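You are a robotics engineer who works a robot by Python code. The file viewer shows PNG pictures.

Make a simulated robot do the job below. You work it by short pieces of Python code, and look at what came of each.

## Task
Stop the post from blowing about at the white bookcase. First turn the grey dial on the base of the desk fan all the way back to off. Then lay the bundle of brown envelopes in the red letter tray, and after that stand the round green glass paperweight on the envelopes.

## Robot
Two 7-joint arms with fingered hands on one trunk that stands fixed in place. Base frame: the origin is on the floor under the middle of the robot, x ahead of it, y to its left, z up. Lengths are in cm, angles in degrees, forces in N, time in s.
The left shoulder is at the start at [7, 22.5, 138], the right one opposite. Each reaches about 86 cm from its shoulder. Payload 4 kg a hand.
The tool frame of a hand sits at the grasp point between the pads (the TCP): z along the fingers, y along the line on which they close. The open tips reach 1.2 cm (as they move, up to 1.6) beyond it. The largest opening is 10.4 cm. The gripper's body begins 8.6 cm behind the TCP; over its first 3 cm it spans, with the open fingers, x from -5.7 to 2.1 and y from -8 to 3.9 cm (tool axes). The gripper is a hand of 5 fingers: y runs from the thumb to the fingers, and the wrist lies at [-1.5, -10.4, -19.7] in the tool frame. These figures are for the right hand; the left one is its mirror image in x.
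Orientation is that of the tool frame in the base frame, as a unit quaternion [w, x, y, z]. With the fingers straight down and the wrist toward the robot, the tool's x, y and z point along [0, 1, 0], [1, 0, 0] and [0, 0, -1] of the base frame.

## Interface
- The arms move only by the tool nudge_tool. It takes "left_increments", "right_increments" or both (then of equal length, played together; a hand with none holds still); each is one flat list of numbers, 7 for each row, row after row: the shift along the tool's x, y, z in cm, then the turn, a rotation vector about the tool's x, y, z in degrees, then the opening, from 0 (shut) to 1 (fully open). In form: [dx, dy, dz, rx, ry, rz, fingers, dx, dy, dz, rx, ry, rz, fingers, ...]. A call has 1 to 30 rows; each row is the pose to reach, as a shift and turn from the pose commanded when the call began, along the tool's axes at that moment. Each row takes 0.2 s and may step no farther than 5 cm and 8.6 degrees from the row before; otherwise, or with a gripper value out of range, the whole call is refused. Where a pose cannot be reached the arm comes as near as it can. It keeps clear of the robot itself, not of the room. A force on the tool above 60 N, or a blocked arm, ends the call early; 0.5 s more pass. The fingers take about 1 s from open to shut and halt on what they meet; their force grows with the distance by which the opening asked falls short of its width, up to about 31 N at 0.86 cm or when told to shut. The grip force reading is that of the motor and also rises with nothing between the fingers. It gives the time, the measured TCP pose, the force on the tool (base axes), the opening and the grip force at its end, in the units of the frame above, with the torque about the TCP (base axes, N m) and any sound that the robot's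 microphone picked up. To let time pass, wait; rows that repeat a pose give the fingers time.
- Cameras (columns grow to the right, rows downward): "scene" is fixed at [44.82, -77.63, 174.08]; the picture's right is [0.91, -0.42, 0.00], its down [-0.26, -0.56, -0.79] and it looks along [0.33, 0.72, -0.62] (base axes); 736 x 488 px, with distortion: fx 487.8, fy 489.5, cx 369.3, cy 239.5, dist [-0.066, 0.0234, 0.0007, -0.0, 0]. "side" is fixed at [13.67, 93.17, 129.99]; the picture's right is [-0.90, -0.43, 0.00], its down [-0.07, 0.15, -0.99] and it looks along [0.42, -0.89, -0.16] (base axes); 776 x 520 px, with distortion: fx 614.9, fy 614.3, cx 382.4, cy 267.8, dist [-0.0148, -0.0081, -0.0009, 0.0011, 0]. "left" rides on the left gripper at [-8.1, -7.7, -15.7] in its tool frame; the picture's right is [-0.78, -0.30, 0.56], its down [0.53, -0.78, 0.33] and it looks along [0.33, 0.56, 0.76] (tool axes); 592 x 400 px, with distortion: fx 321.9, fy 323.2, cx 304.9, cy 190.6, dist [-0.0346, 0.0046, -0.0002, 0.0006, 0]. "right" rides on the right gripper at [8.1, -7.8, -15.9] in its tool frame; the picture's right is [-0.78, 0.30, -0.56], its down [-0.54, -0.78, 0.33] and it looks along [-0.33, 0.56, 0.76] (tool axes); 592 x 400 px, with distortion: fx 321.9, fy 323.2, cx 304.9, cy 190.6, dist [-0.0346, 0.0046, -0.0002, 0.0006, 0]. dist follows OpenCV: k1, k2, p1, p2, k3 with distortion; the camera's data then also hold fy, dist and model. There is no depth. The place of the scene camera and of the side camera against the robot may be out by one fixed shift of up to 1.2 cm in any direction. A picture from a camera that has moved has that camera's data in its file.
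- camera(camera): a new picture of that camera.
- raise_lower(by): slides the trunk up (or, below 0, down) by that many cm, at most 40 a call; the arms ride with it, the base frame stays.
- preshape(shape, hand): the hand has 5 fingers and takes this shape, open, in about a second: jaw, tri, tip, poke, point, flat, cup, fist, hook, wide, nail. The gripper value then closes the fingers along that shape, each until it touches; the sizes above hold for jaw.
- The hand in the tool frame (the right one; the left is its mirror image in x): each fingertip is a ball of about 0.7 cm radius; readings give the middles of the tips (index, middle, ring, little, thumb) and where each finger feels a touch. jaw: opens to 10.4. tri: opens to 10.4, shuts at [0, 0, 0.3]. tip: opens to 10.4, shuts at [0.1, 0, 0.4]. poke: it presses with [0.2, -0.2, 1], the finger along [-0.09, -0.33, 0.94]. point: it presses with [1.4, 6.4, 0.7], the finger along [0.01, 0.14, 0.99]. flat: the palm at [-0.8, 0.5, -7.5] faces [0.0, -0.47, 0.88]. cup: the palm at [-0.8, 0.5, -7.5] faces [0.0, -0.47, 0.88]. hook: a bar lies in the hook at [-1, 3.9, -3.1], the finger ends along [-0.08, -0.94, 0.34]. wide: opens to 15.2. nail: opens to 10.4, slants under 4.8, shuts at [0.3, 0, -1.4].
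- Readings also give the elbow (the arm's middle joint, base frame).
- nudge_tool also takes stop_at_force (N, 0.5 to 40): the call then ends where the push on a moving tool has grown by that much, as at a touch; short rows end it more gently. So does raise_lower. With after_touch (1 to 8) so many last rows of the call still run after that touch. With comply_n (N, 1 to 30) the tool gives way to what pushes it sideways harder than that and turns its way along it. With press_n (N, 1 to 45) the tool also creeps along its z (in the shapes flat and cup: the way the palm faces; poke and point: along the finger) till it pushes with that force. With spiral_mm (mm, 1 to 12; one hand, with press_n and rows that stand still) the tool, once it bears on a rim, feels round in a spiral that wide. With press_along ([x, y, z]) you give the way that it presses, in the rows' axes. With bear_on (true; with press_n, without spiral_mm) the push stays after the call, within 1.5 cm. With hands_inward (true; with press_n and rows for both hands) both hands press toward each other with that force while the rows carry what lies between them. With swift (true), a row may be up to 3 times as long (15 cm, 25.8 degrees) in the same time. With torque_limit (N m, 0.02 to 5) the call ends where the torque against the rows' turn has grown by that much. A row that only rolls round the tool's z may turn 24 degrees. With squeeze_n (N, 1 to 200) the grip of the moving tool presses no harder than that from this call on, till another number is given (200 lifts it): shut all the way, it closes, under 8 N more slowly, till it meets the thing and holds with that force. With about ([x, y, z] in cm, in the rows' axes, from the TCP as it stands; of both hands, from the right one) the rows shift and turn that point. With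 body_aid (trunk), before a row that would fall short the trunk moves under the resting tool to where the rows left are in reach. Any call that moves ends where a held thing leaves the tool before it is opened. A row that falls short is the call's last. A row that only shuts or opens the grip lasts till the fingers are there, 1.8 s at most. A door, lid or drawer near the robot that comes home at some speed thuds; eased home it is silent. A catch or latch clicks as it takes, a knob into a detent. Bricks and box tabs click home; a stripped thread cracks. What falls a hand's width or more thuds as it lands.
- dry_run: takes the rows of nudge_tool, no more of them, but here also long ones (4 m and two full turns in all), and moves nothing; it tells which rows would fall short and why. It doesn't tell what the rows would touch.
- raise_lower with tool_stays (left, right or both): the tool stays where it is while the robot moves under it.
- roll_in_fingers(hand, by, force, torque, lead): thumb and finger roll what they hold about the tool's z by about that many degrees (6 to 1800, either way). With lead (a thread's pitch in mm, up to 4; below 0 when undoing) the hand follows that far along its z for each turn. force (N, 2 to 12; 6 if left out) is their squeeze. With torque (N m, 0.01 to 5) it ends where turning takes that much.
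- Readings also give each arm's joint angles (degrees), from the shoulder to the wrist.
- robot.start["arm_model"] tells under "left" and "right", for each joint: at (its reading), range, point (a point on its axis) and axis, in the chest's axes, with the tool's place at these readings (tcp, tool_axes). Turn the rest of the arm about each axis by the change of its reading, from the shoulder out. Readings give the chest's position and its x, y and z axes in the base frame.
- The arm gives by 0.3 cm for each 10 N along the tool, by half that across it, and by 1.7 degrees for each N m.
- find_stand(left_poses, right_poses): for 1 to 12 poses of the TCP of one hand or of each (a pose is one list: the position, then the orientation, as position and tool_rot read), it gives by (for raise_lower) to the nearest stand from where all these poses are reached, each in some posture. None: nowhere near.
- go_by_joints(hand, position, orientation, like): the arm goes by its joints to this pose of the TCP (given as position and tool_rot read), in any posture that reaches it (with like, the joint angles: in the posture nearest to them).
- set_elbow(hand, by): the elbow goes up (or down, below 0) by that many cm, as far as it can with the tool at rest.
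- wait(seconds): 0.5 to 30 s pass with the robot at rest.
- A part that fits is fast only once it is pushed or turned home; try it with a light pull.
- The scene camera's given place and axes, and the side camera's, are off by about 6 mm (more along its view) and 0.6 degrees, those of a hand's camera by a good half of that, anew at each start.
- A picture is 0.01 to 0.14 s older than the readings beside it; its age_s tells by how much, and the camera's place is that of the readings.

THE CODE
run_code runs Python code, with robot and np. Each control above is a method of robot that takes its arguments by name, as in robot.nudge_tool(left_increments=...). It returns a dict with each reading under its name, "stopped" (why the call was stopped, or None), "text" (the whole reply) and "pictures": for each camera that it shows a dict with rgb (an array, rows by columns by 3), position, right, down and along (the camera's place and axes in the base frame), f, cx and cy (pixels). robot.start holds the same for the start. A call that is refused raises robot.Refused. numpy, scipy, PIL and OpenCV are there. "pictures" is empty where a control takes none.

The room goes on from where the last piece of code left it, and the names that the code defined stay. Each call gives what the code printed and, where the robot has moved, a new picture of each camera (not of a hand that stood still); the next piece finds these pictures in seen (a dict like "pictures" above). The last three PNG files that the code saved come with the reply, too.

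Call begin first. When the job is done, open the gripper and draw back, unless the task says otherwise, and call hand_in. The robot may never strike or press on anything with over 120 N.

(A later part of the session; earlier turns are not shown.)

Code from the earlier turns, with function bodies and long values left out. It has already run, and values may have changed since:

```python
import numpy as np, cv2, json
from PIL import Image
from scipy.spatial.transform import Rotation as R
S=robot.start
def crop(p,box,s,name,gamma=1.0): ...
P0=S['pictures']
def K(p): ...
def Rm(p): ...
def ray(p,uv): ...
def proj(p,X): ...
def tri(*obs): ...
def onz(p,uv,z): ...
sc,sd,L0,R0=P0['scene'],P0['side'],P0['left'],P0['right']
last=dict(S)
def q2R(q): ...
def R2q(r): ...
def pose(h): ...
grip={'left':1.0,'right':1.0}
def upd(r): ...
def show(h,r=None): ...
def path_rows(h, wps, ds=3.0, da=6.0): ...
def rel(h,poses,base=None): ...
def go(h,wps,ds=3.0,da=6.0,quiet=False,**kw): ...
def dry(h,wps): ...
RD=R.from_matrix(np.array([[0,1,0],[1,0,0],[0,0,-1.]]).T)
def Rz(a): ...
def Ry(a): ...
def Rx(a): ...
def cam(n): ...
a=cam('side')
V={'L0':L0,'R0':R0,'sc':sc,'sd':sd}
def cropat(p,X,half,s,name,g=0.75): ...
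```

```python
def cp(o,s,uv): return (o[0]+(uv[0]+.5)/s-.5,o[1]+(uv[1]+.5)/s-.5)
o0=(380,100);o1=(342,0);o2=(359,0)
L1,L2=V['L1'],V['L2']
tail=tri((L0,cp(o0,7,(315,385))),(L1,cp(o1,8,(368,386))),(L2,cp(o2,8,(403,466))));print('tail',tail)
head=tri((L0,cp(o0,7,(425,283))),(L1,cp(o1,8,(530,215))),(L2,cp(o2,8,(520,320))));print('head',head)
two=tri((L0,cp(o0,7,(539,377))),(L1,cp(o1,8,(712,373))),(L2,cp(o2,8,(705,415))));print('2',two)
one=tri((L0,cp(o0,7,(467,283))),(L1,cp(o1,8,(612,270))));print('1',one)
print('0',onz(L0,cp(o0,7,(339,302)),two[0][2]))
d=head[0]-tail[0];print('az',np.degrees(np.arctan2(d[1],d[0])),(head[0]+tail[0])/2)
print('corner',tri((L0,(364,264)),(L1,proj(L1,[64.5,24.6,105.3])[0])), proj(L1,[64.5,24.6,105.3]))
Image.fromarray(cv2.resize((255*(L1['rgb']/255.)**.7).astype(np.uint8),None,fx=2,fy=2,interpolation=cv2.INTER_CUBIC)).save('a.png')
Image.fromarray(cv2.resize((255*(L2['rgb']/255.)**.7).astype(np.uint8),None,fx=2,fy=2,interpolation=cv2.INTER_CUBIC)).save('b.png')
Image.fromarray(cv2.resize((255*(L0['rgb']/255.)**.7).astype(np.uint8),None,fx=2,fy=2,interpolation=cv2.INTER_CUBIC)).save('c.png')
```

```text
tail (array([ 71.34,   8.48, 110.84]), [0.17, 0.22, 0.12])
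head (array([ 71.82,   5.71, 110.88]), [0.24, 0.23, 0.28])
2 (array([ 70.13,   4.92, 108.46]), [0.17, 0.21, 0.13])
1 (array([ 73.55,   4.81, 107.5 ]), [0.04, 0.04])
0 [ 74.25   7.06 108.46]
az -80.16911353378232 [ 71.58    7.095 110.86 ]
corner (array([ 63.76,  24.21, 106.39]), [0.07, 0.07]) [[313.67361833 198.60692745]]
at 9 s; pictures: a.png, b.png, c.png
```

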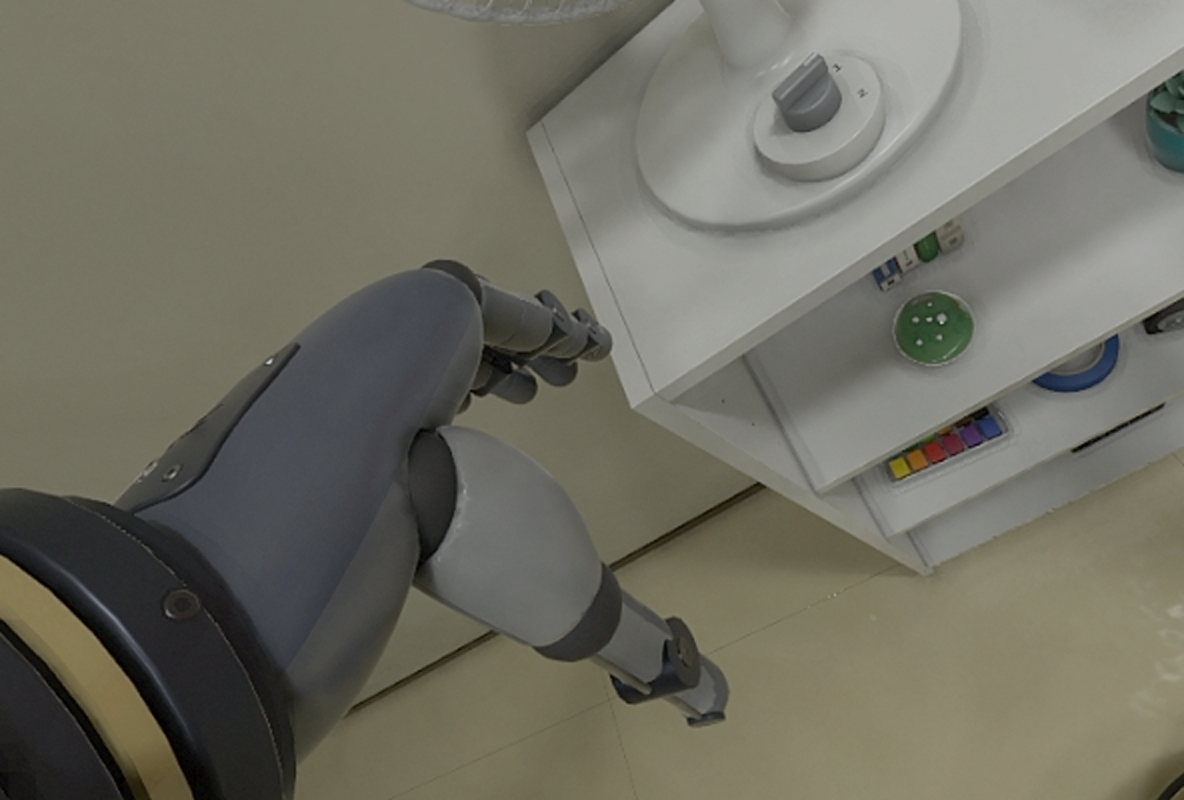

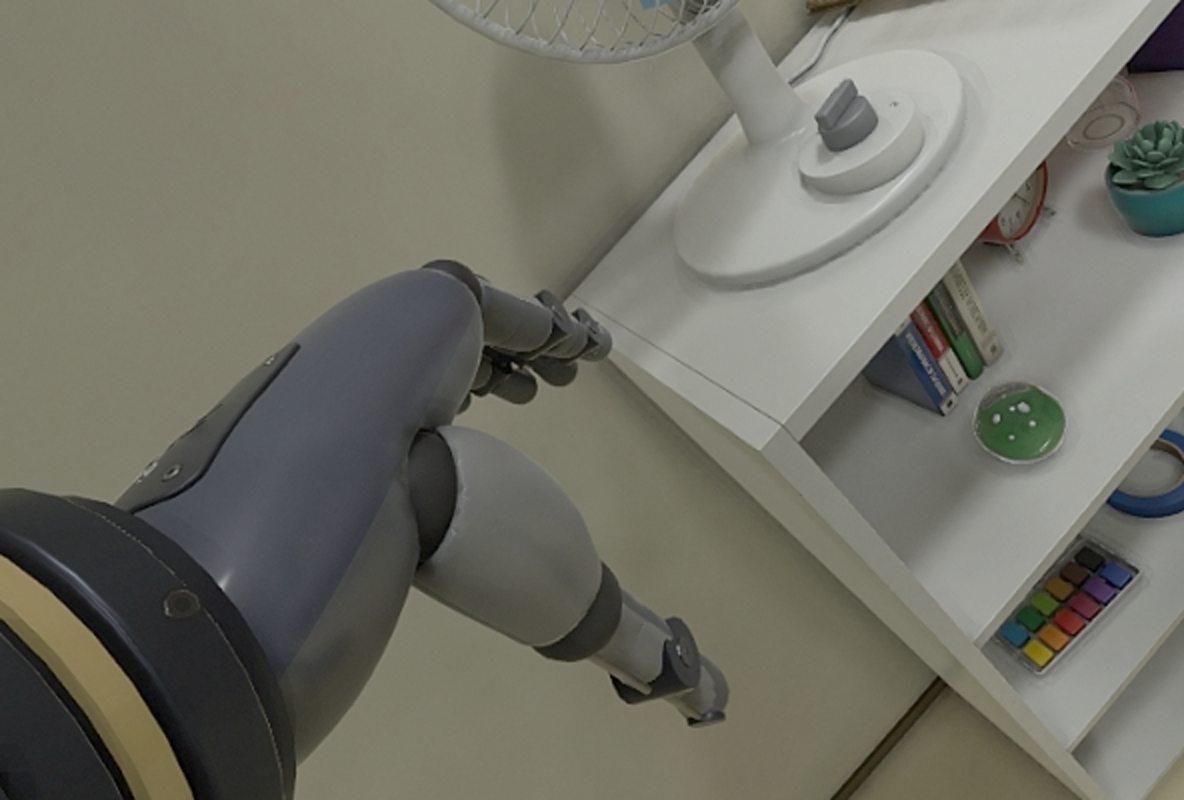

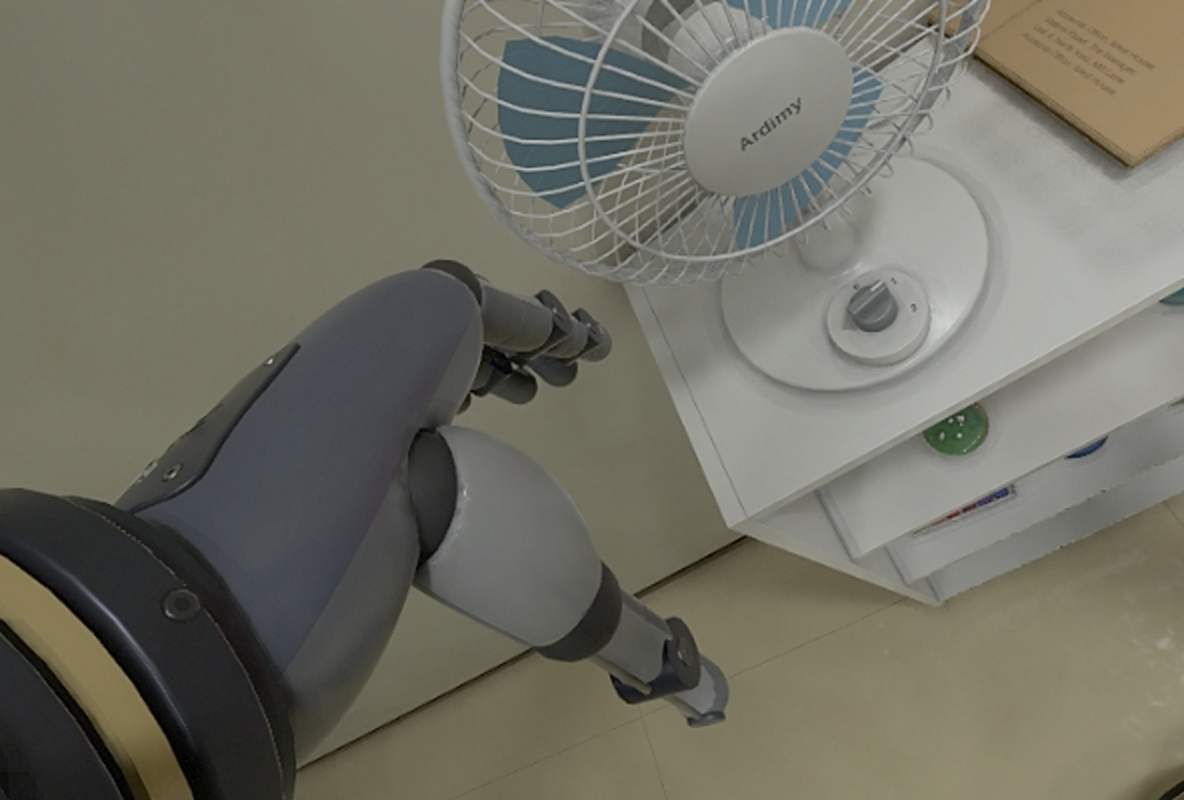

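```python
for nm,ob in [('cornerFL',[(L0,(364,263)),(L1,(316,204.5)),(L2,(381,225.5))]),('cornerBL',[(L1,(263,66.5)),(sd,(107,319))]),
  ('shelfFL',[(L0,(428.5,279)),(L1,(410,246.5)),(L2,(488,322))]),('pw',[(L1,(466.5,164)),(L2,(510,211)),(L0,(478,211))])]:
    print(nm,tri(*ob))
go('left',[([42,35,125],RD,1)])
r=upd(robot.preshape(shape='tip',hand='right')); print(last['right_fingertips'],last['right_grip_width'])
r=go('right',[(pose('right')[0],RD,0.5),(pose('right')[0],RD,0.5),(pose('right')[0],RD,0.5)]); print(last['right_fingertips'],last['right_grip_width'])
def circ(c,n,rad,N=60):
    n=np.array(n,float);n/=np.linalg.norm(n);a=np.cross(n,[0,0,1.]) if abs(n[2])<.9 else np.array([1.,0,0]);a/=np.linalg.norm(a);b=np.cross(n,a)
    t=np.linspace(0,2*np.pi,N);return np.array(c)+rad*(np.outer(np.cos(t),a)+np.outer(np.sin(t),b))
from scipy.optimize import least_squares
obs=[(sd,[cp((160,40),3,u) for u in [(300,78),(178,330),(215,140),(200,470),(320,572),(260,545),(440,470),(400,545)]]),
     (L0,[cp((0,0),2,u) for u in [(450,60),(470,160),(540,240),(640,278),(760,250),(880,160),(960,60)]])]
def res(x):
    C=circ(x[:3],[1,x[3],x[4]],x[5],720);o=[]
    for p,us in obs:
        uv=proj(p,C)
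        for u in us:o.append(np.min(np.linalg.norm(uv-u,axis=1)))
    return o
s=least_squares(res,[75,7,131.5,0,0,13],diff_step=1e-3,x_scale=[1,1,1,.1,.1,1]);print(s.x.round(2),np.round(s.fun,1))
a=cam('scene');crop(a,(130,160,370,340),4,'a.png',0.6)
a=cam('side');crop(a,(420,20,580,170),6,'b.png',0.6)
```

```text
cornerFL (array([ 64.23,  24.75, 104.65]), [0.24, 0.22, 0.17])
cornerBL (array([ 94.57,  25.15, 104.86]), [0.79, 0.79])
shelfFL (array([64.94, 22.8 , 72.01]), [0.18, 0.26, 0.14])
pw (array([72.43,  5.54, 74.94]), [0.35, 0.13, 0.26])
left t 13.0 pos [ 41.98  35.13 124.91] F [0.4, 0.6, 0.7] T [-0.04, 0.02, -0.04] w 10.37 gf 0.0 stop None
   err [-0.02  0.13 -0.09] 0.2 J [89.2, 92.4, -74.3, 133.4, -104.4, 73.1, -136.8] elbow [7.82, 55.63, 138.61]
[[0.04, 5.84, 0.27], [-0.9, -0.29, -4.61], [-2.52, -0.72, -5.34], [-3.69, -0.91, -5.71], [0.01, -5.87, 0.18]] 10.33
right t 15.7 pos [ 50.33 -34.04 132.9 ] F [-0.1, 0.4, 0.1] T [-0.02, -0.01, 0.01] w 5.14 gf 0.1 stop None
   err [ 0.02  0.01 -0.01] 0.0 J [78.8, 70.2, -48.3, 114.0, -105.2, 91.6, -142.1] elbow [19.54, -52.84, 137.25]
[[0.04, 3.35, 0.39], [-0.94, -0.4, -4.7], [-2.42, -0.7, -5.49], [-3.58, -0.78, -6.22], [0.02, -3.35, 0.33]] 5.14
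[ 7.5460e+01  6.1600e+00  1.3149e+02  4.0000e-02 -9.0000e-02  1.3570e+01] [7.1 1.4 2.  4.9 4.6 0.4 3.1 5.4 7.3 0.3 1.5 4.2 1.2 0.8 3.3]
at 17 s; pictures: scene, right, left, side, a.png, b.png
```

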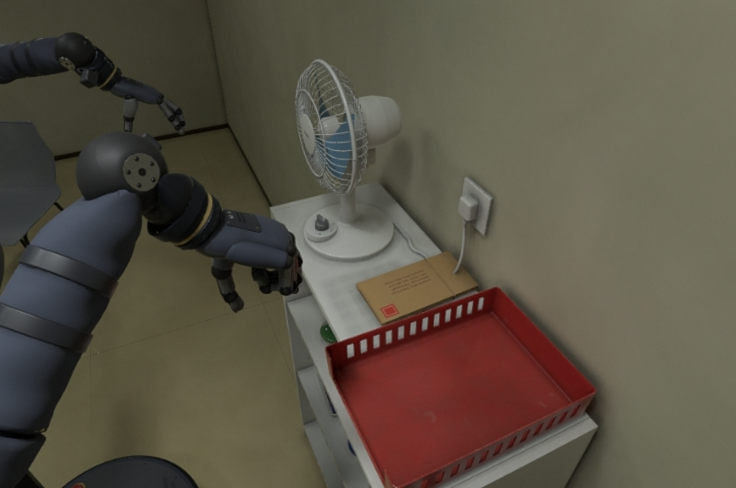

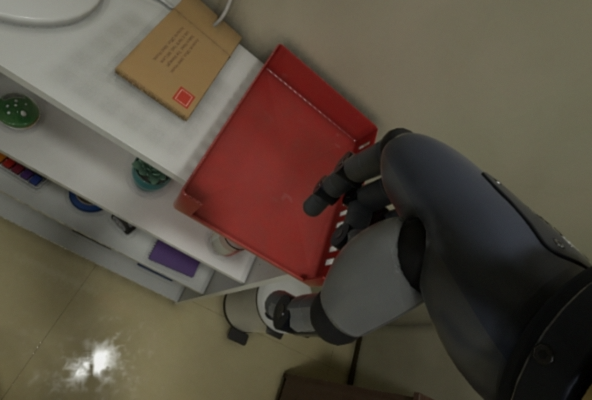

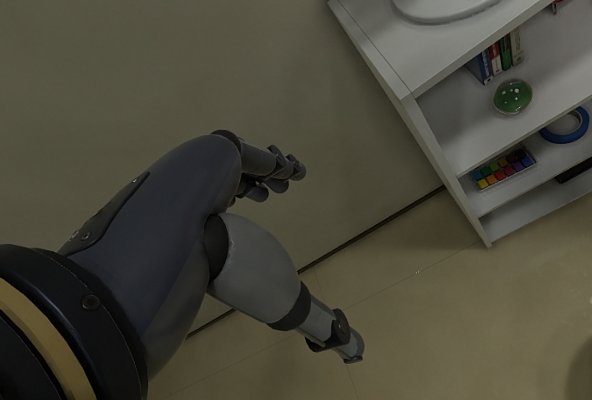

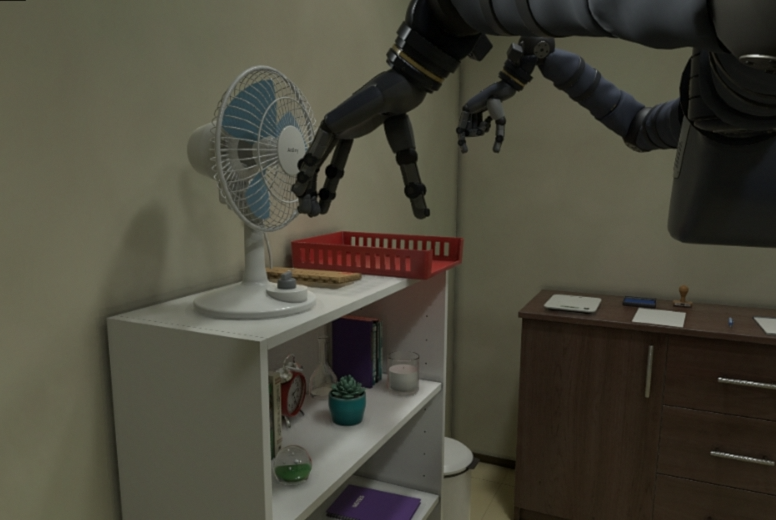

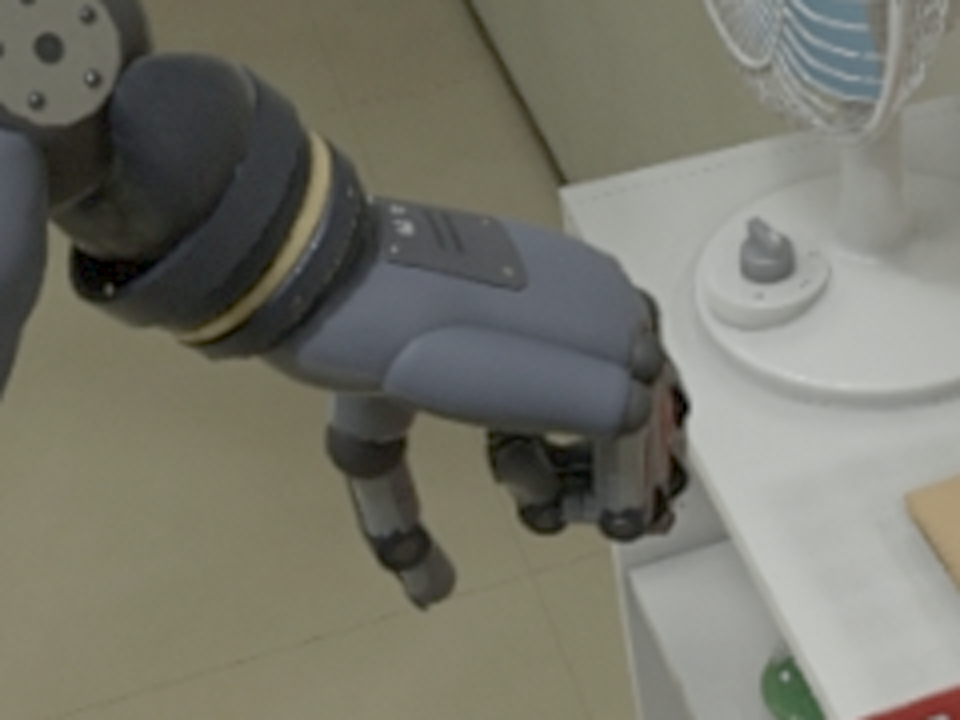

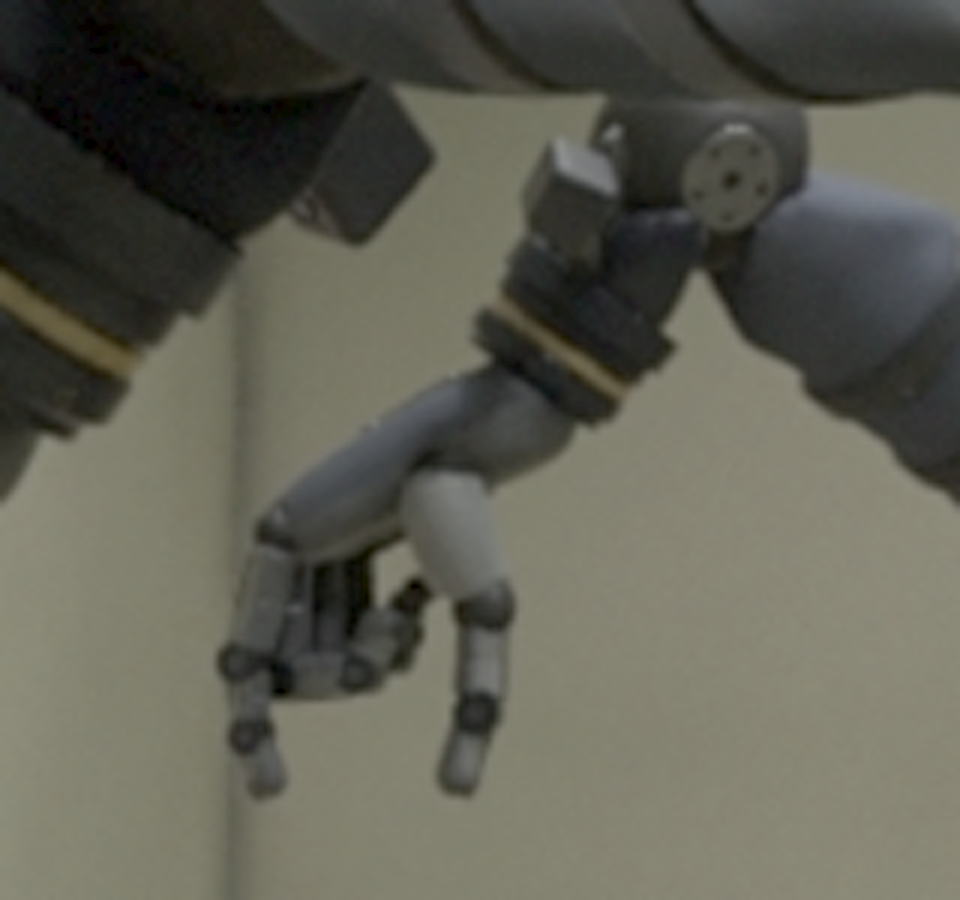

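```python
def seg(a,b,ra,rb,n=5): return [(np.array(a)+(np.array(b)-np.array(a))*t,ra+(rb-ra)*t) for t in np.linspace(0,1,n)]
def hand_tip(hw=2.3):
    M=[]
    M+=seg((0.1,hw+.5,-1.0),(0.8,hw+1.2,-3.6),.85,.95)+seg((0.8,hw+1.2,-3.6),(1.4,2.7,-8.3),.95,1.1)
    for m,p,d in [((-0.8,2.9,-8.3),(-0.9,3,-3.5),(-0.9,.6,-3.2)),((-2.8,2.6,-8.5),(-2.6,2.5,-4),(-2.5,.3,-3.9)),((-4.7,2.2,-9),(-4.3,2.2,-5),(-3.8,.2,-4.6))]:
        M+=seg(m,p,1.1,.95)+seg(p,d,.95,.9)
    M+=seg((0.1,-hw-.5,-1.2),(0.6,-hw-1.4,-5.3),.9,1.2)+seg((0.6,-hw-1.4,-5.3),(0.5,-3,-9.5),1.2,1.9)
    for x in (-4,-1.7,.5): M+=seg((x,1.7,-9),(x*.6-.6,-4,-12.5),1.8,2.4)
    M+=seg((-1.5,-6.5,-14.5),(-1.5,-10.4,-19.7),4.5,4.2)+[(np.array([8.1,-8.3,-16.7]),2.8)]
    return np.array([m[0] for m in M]),np.array([m[1] for m in M])
def dcylx(P,c,rad,x0,x1):
    dr=np.hypot(P[:,1]-c[0],P[:,2]-c[1])-rad; dx=np.maximum(x0-P[:,0],P[:,0]-x1)
    return np.where((dr>0)&(dx>0),np.hypot(dr,dx),np.maximum(dr,dx))
def dcylz(P,c,rad,z0,z1):
    dr=np.hypot(P[:,0]-c[0],P[:,1]-c[1])-rad; dx=np.maximum(z0-P[:,2],P[:,2]-z1)
    return np.where((dr>0)&(dx>0),np.hypot(dr,dx),np.maximum(dr,dx))
def dbox(P,lo,hi):
    d=np.maximum(np.array(lo)-P,P-np.array(hi)); return np.linalg.norm(np.maximum(d,0),axis=1)+np.minimum(d.max(1),0)
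def clear(pos,rr,h='right',hw=2.3):
    M,rad=hand_tip(hw); M=M*([1,1,1] if h=='right' else [-1,1,1]); P=pos+rr.apply(M)
    return [round(float((f-rad).min()),1) for f in (dcylx(P,(7,131.3),13.7,70,82),dcylz(P,(79,7),11,104,107),dbox(P,(64.2,-56,103),(95,25,105)),dcylz(P,(71.6,7.1),3.4,104,108.5))]
KN=np.array([71.58,7.1,109.5])
def Rknob(az,t,ysign):
    z=np.array([np.sin(np.radians(t)),0,-np.cos(np.radians(t))]);y=np.array([0,ysign,0.]);x=np.cross(y,z)
    return Rz(az)*R.from_matrix(np.array([x,y,z]).T)
for nm,ys,ts in [('pron',1,(50,55,60,65)),('shake',-1,(45,55))]:
    for t in ts:
        print(nm,t,[(az,clear(KN-Rknob(az,t,ys).apply([0,0,.35]),Rknob(az,t,ys))) for az in (-50,-30,0,30,50)])
for ys,t in [(1,60),(-1,50)]:
    for az in (-45,0,40):
        print(ys,t,az,robot.find_stand(right_poses=[list(KN)+R2q(Rknob(az,t,ys))])['text'])
```

```text
pron 50 [(-50, [-1.7, 2.4, 4.4, 0.9]), (-30, [-0.8, 2.4, 4.4, 0.9]), (0, [-0.0, 2.4, 4.4, 0.9]), (30, [0.0, 2.4, 4.4, 0.9]), (50, [-1.8, 2.4, 4.4, 0.9])]
pron 55 [(-50, [-1.1, 2.3, 4.3, 0.8]), (-30, [-0.3, 2.3, 4.3, 0.8]), (0, [0.5, 2.3, 4.3, 0.8]), (30, [1.0, 2.3, 4.3, 0.8]), (50, [-0.7, 2.3, 4.3, 0.8])]
pron 60 [(-50, [-0.3, 2.2, 4.2, 0.7]), (-30, [0.4, 2.2, 4.2, 0.7]), (0, [1.1, 2.2, 4.2, 0.7]), (30, [1.4, 2.2, 4.2, 0.7]), (50, [0.4, 2.2, 3.2, 0.7])]
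pron 65 [(-50, [0.5, 2.1, 4.1, 0.6]), (-30, [1.1, 2.1, 4.1, 0.6]), (0, [1.6, 2.1, 4.1, 0.6]), (30, [1.8, 2.1, 3.7, 0.6]), (50, [1.4, 2.1, 1.6, 0.6])]
shake 45 [(-50, [-5.5, 2.7, 4.3, 1.2]), (-30, [-3.0, 2.7, 4.3, 1.2]), (0, [1.9, 2.7, 4.3, 1.2]), (30, [1.2, 2.7, 4.3, 1.2]), (50, [0.7, 2.5, 4.3, 1.2])]
shake 55 [(-50, [-2.8, 1.8, 3.1, 1.0]), (-30, [-0.5, 2.2, 3.1, 1.0]), (0, [3.8, 2.3, 3.1, 1.0]), (30, [2.7, 2.0, 3.1, 1.0]), (50, [2.2, 1.4, 3.1, 1.0])]
1 60 -45 by: -10.0
1 60 0 by: -10.0
1 60 40 by: -10.0
-1 50 -45 by: None
-1 50 0 by: None
-1 50 40 by: -10.0
at 19 s; pictures: scene, side
```

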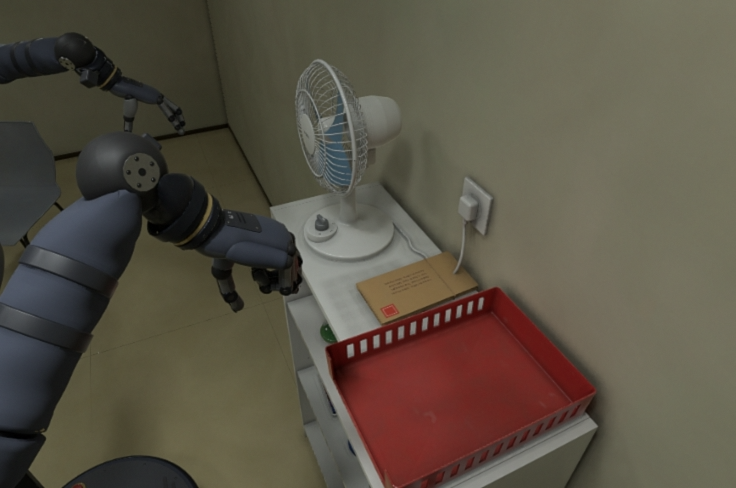

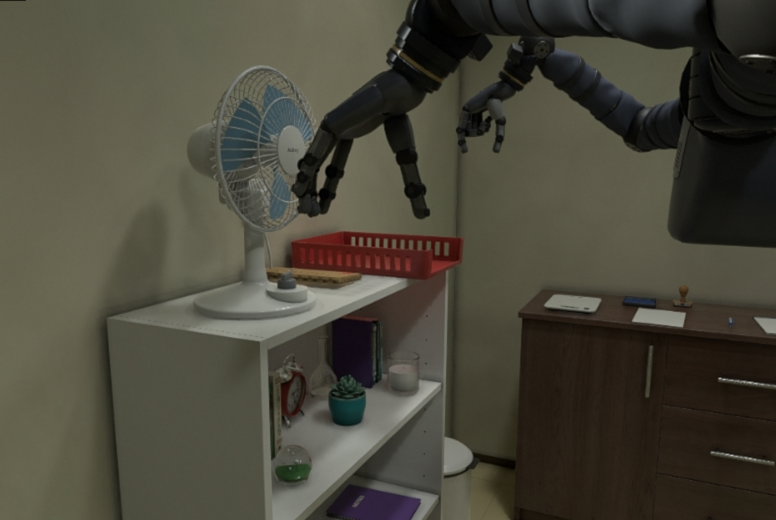

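```python
r=upd(robot.raise_lower(by=-13)); show('right'); show('left'); print(last['chest position'])
T=61
def knobpose(az,back=0,dz=0,kn=None):
    kn=KN if kn is None else kn
    rr=Rknob(az,T,1); return kn-rr.apply([0,0,.35+back])+np.array([0,0,dz]),rr
p,rr=knobpose(0,16)
print(p)
wps=[(p,rr,.5),knobpose(-42,10)+(.5,),knobpose(-42)+(.5,),knobpose(0)+(.5,),knobpose(45)+(.5,),knobpose(45,8)+(.5,)]
dry('right',wps)
```

```text
right t 23.2 pos [ 50.38 -33.99 119.93] F [0.2, -0.1, -0.1] T [0.0, 0.01, 0.04] w 5.16 gf 0.1 stop None
left t 23.2 pos [ 41.95  35.1  111.92] F [0.5, 0.4, 0.1] T [0.01, 0.01, 0.03] w 10.37 gf 0.0 stop None
[0.03, 0.06, 125.0]
[ 57.27996779   7.1        117.42663729]
every row is in reach
right fingertips at the last pose, as now bent (base frame): [[64.3, 4.5, 113.3], [64.0, -1.0, 116.6], [64.3, -1.1, 118.3], [64.3, -1.2, 119.6], [68.9, -0.3, 113.3]]
at 23 s; pictures: scene, right, left, side
```

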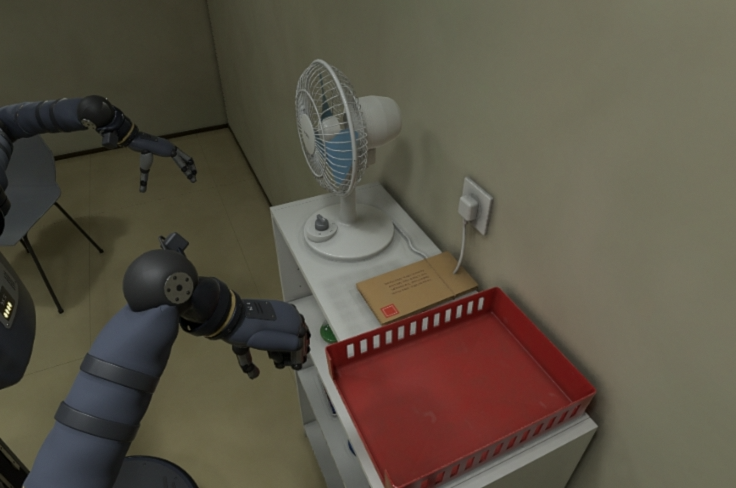

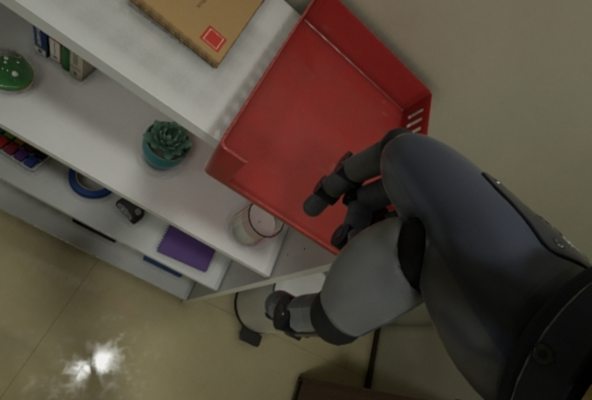

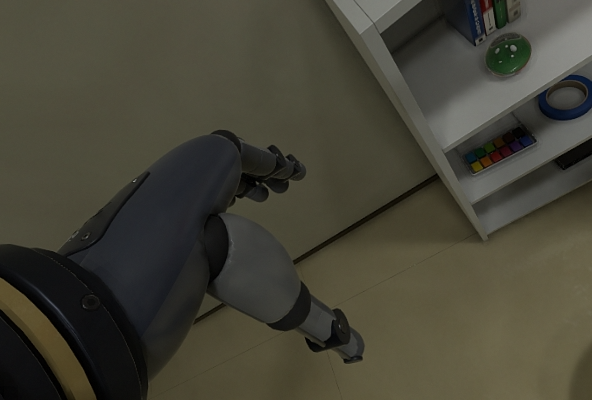

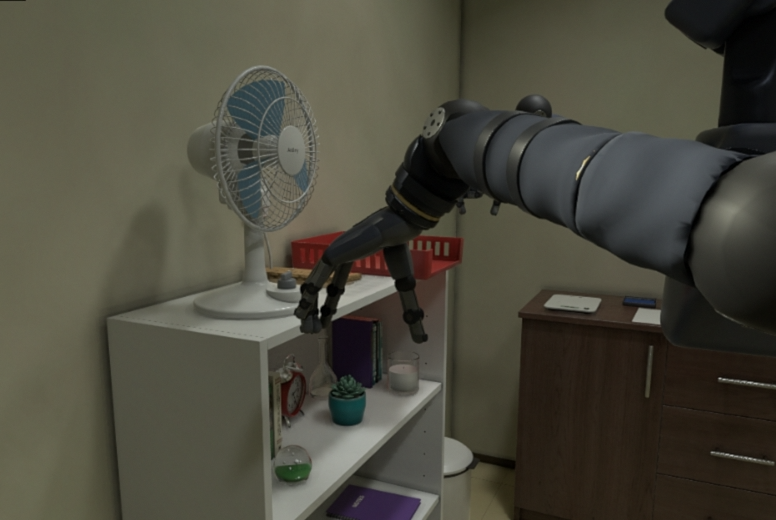

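```python
V['R1']=seen['right'];V['L3']=seen['left']
go('right',[([52,-12,122],Rz(15)*Ry(-15)*RD,.5)])
V['R2']=cam('right')
go('right',[knobpose(0,16)+(.5,)])
V['R3']=cam('right')
def big(p,name,g=.7,s=2): Image.fromarray(cv2.resize((255*(p['rgb']/255.)**g).astype(np.uint8),None,fx=s,fy=s,interpolation=cv2.INTER_CUBIC)).save(name)
big(V['R2'],'a.png'); cropat(V['R3'],KN,60,8,'b.png')
```

```text
right t 28.1 pos [ 51.97 -11.91 122.11] F [-0.4, 0.0, -0.8] T [0.0, -0.03, 0.02] w 5.16 gf 0.0 stop None
   err [-0.03  0.09  0.11] 0.2 J [83.5, 43.4, -54.9, 123.5, -122.7, 90.9, -125.4] elbow [32.32, -43.83, 123.34]
right t 32.4 pos [ 57.21   7.05 117.26] F [1.0, -0.3, -0.2] T [0.0, -0.05, -0.01] w 5.16 gf 0.1 stop None
   err [-0.07 -0.05 -0.17] 0.4 J [109.4, 22.8, -105.5, 112.6, -146.9, 43.4, -165.8] elbow [36.46, -33.72, 134.96]
b.png origin 154 221 scale 8
at 32 s; pictures: scene, right, side, a.png, b.png
```

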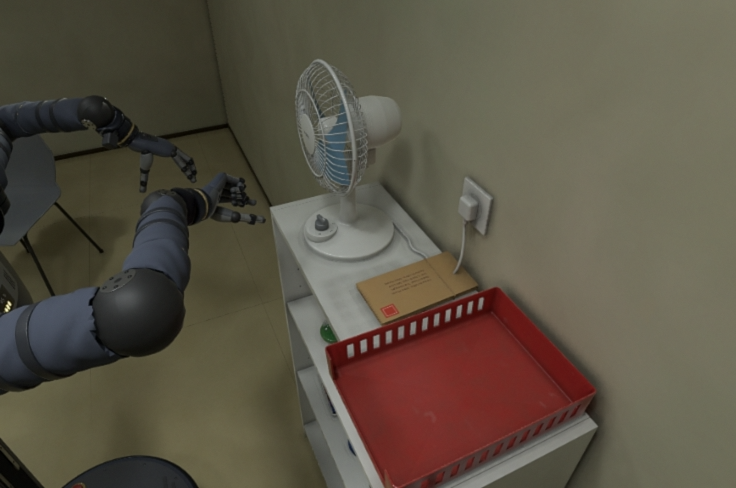

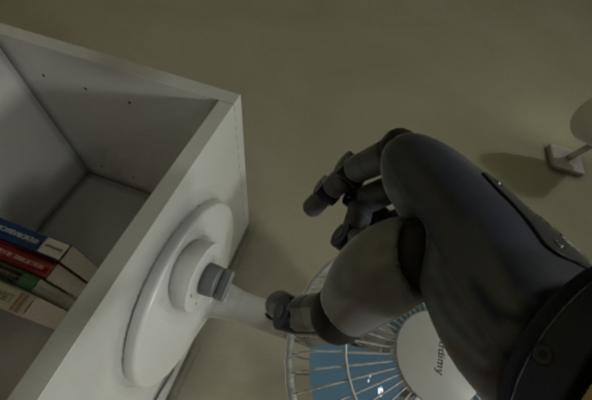

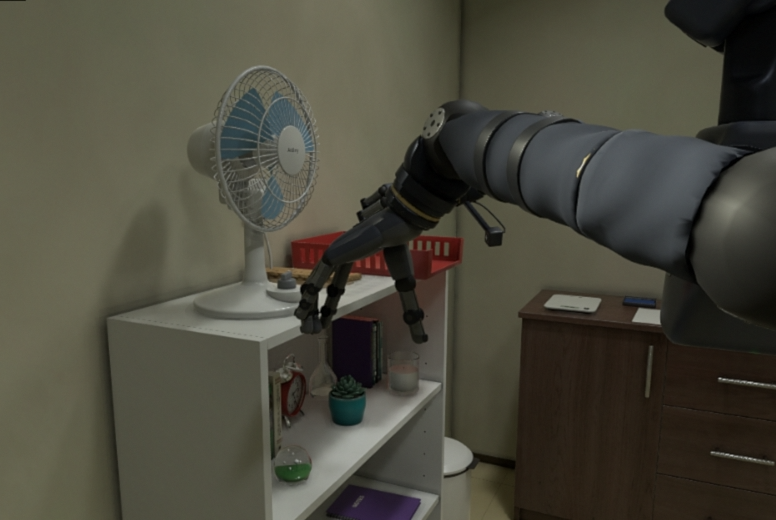

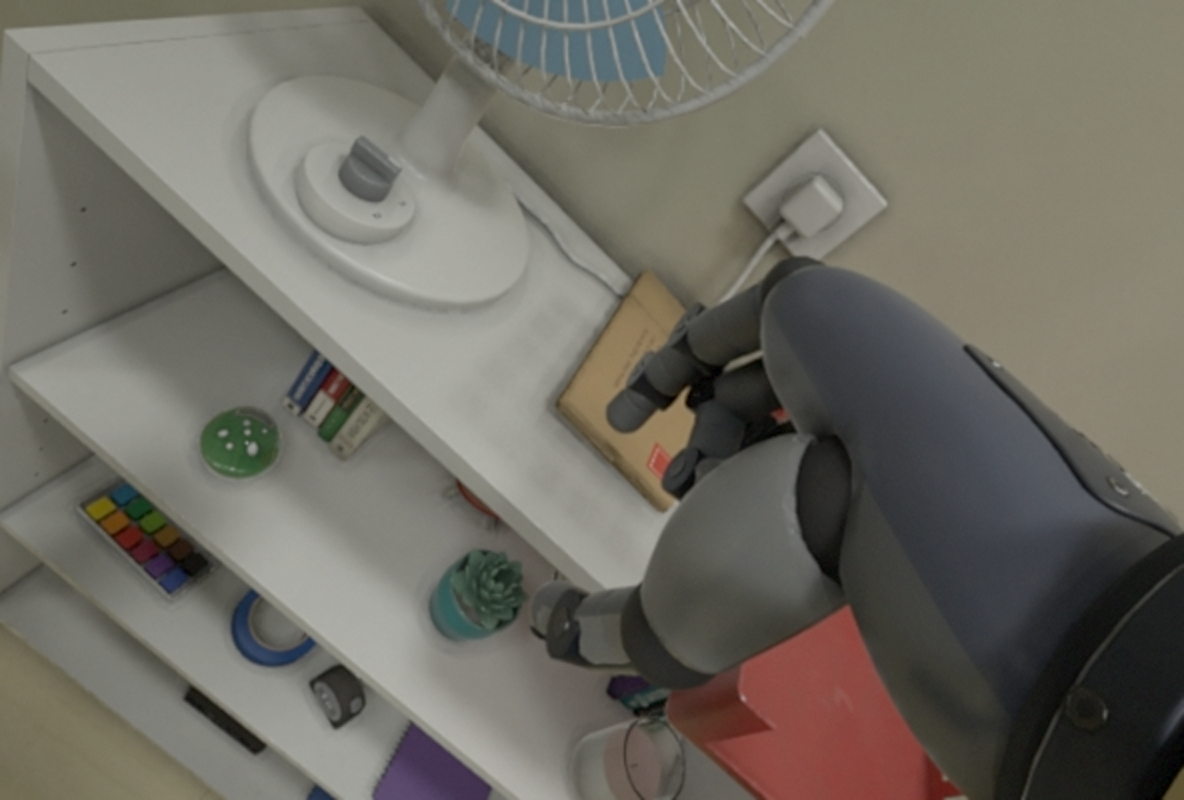

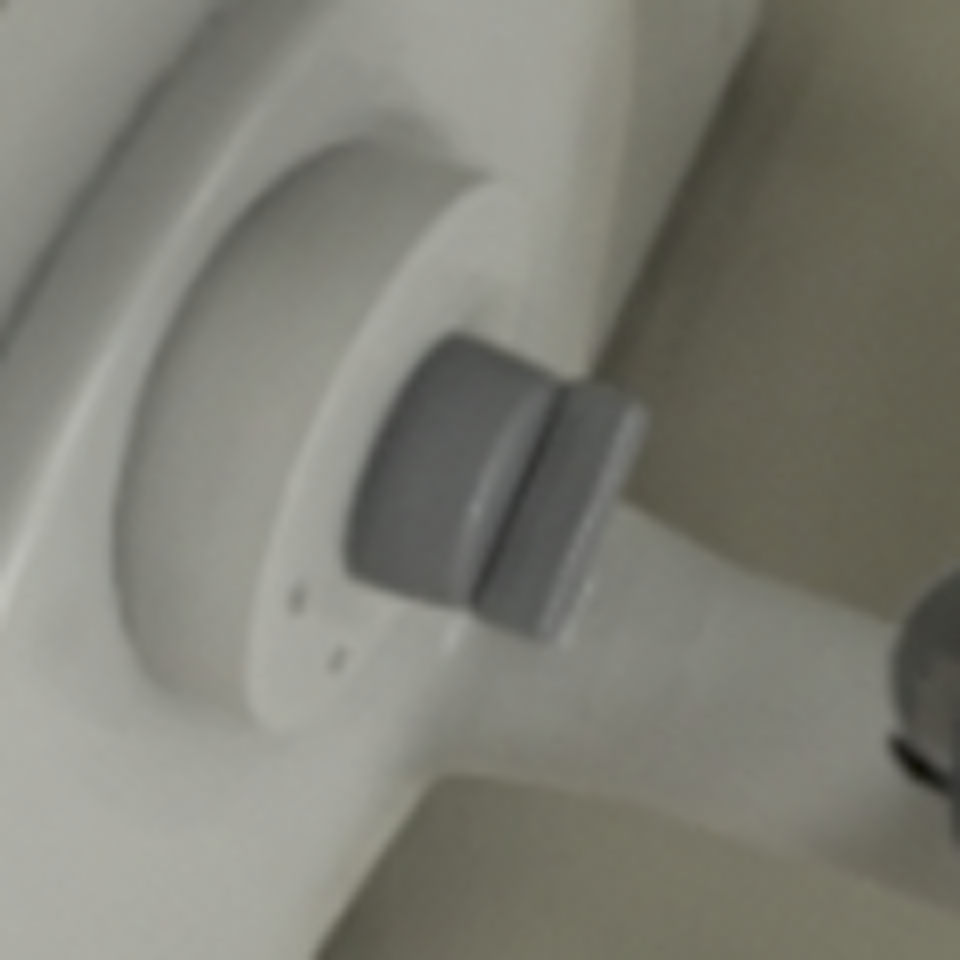

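```python
go('left',[([50,42,122],Rz(-20)*Ry(-10)*RD,1),([66,40,122],Rz(-60)*Ry(-15)*RD,1)])
go('right',[knobpose(-20,14)+(.55,),knobpose(-40,7)+(.55,)])
V['R4']=cam('right');V['L4']=cam('left')
cropat(V['R4'],KN,60,8,'a.png');cropat(V['L4'],KN,60,8,'b.png');cropat(V['R2'],KN,60,8,'c.png')
```

```text
left t 35.9 pos [ 48.48  40.68 120.25] F [0.0, -0.3, 0.5] T [0.03, -0.02, 0.01] w 10.37 gf 0.0 stop None
    left hand out of reach, approached as far as the arm can: row 5 (row 5: joint 7 at its end (1 is at the shoulder); short by 2.8 cm and 4.0 degrees)
   err [-17.52   0.68  -1.75] 44.7 J [95.0, 89.1, -70.9, 110.8, -86.5, 67.7, -172.2] elbow [9.52, 55.52, 125.83]
right t 38.2 pos [ 66.72  11.08 113.03] F [-0.1, -0.2, 0.3] T [-0.02, 0.02, -0.02] w 5.68 gf 0.1 stop None
   err [ 0.06 -0.15 -0.03] 0.4 J [98.8, -8.5, -103.6, 71.7, -146.2, 74.2, -155.7] elbow [39.29, -15.41, 129.68]
a.png origin 187 205 scale 8
b.png origin 411 0 scale 8
c.png origin 124 26 scale 8
at 38 s; pictures: scene, right, left, side, a.png, b.png, c.png
```

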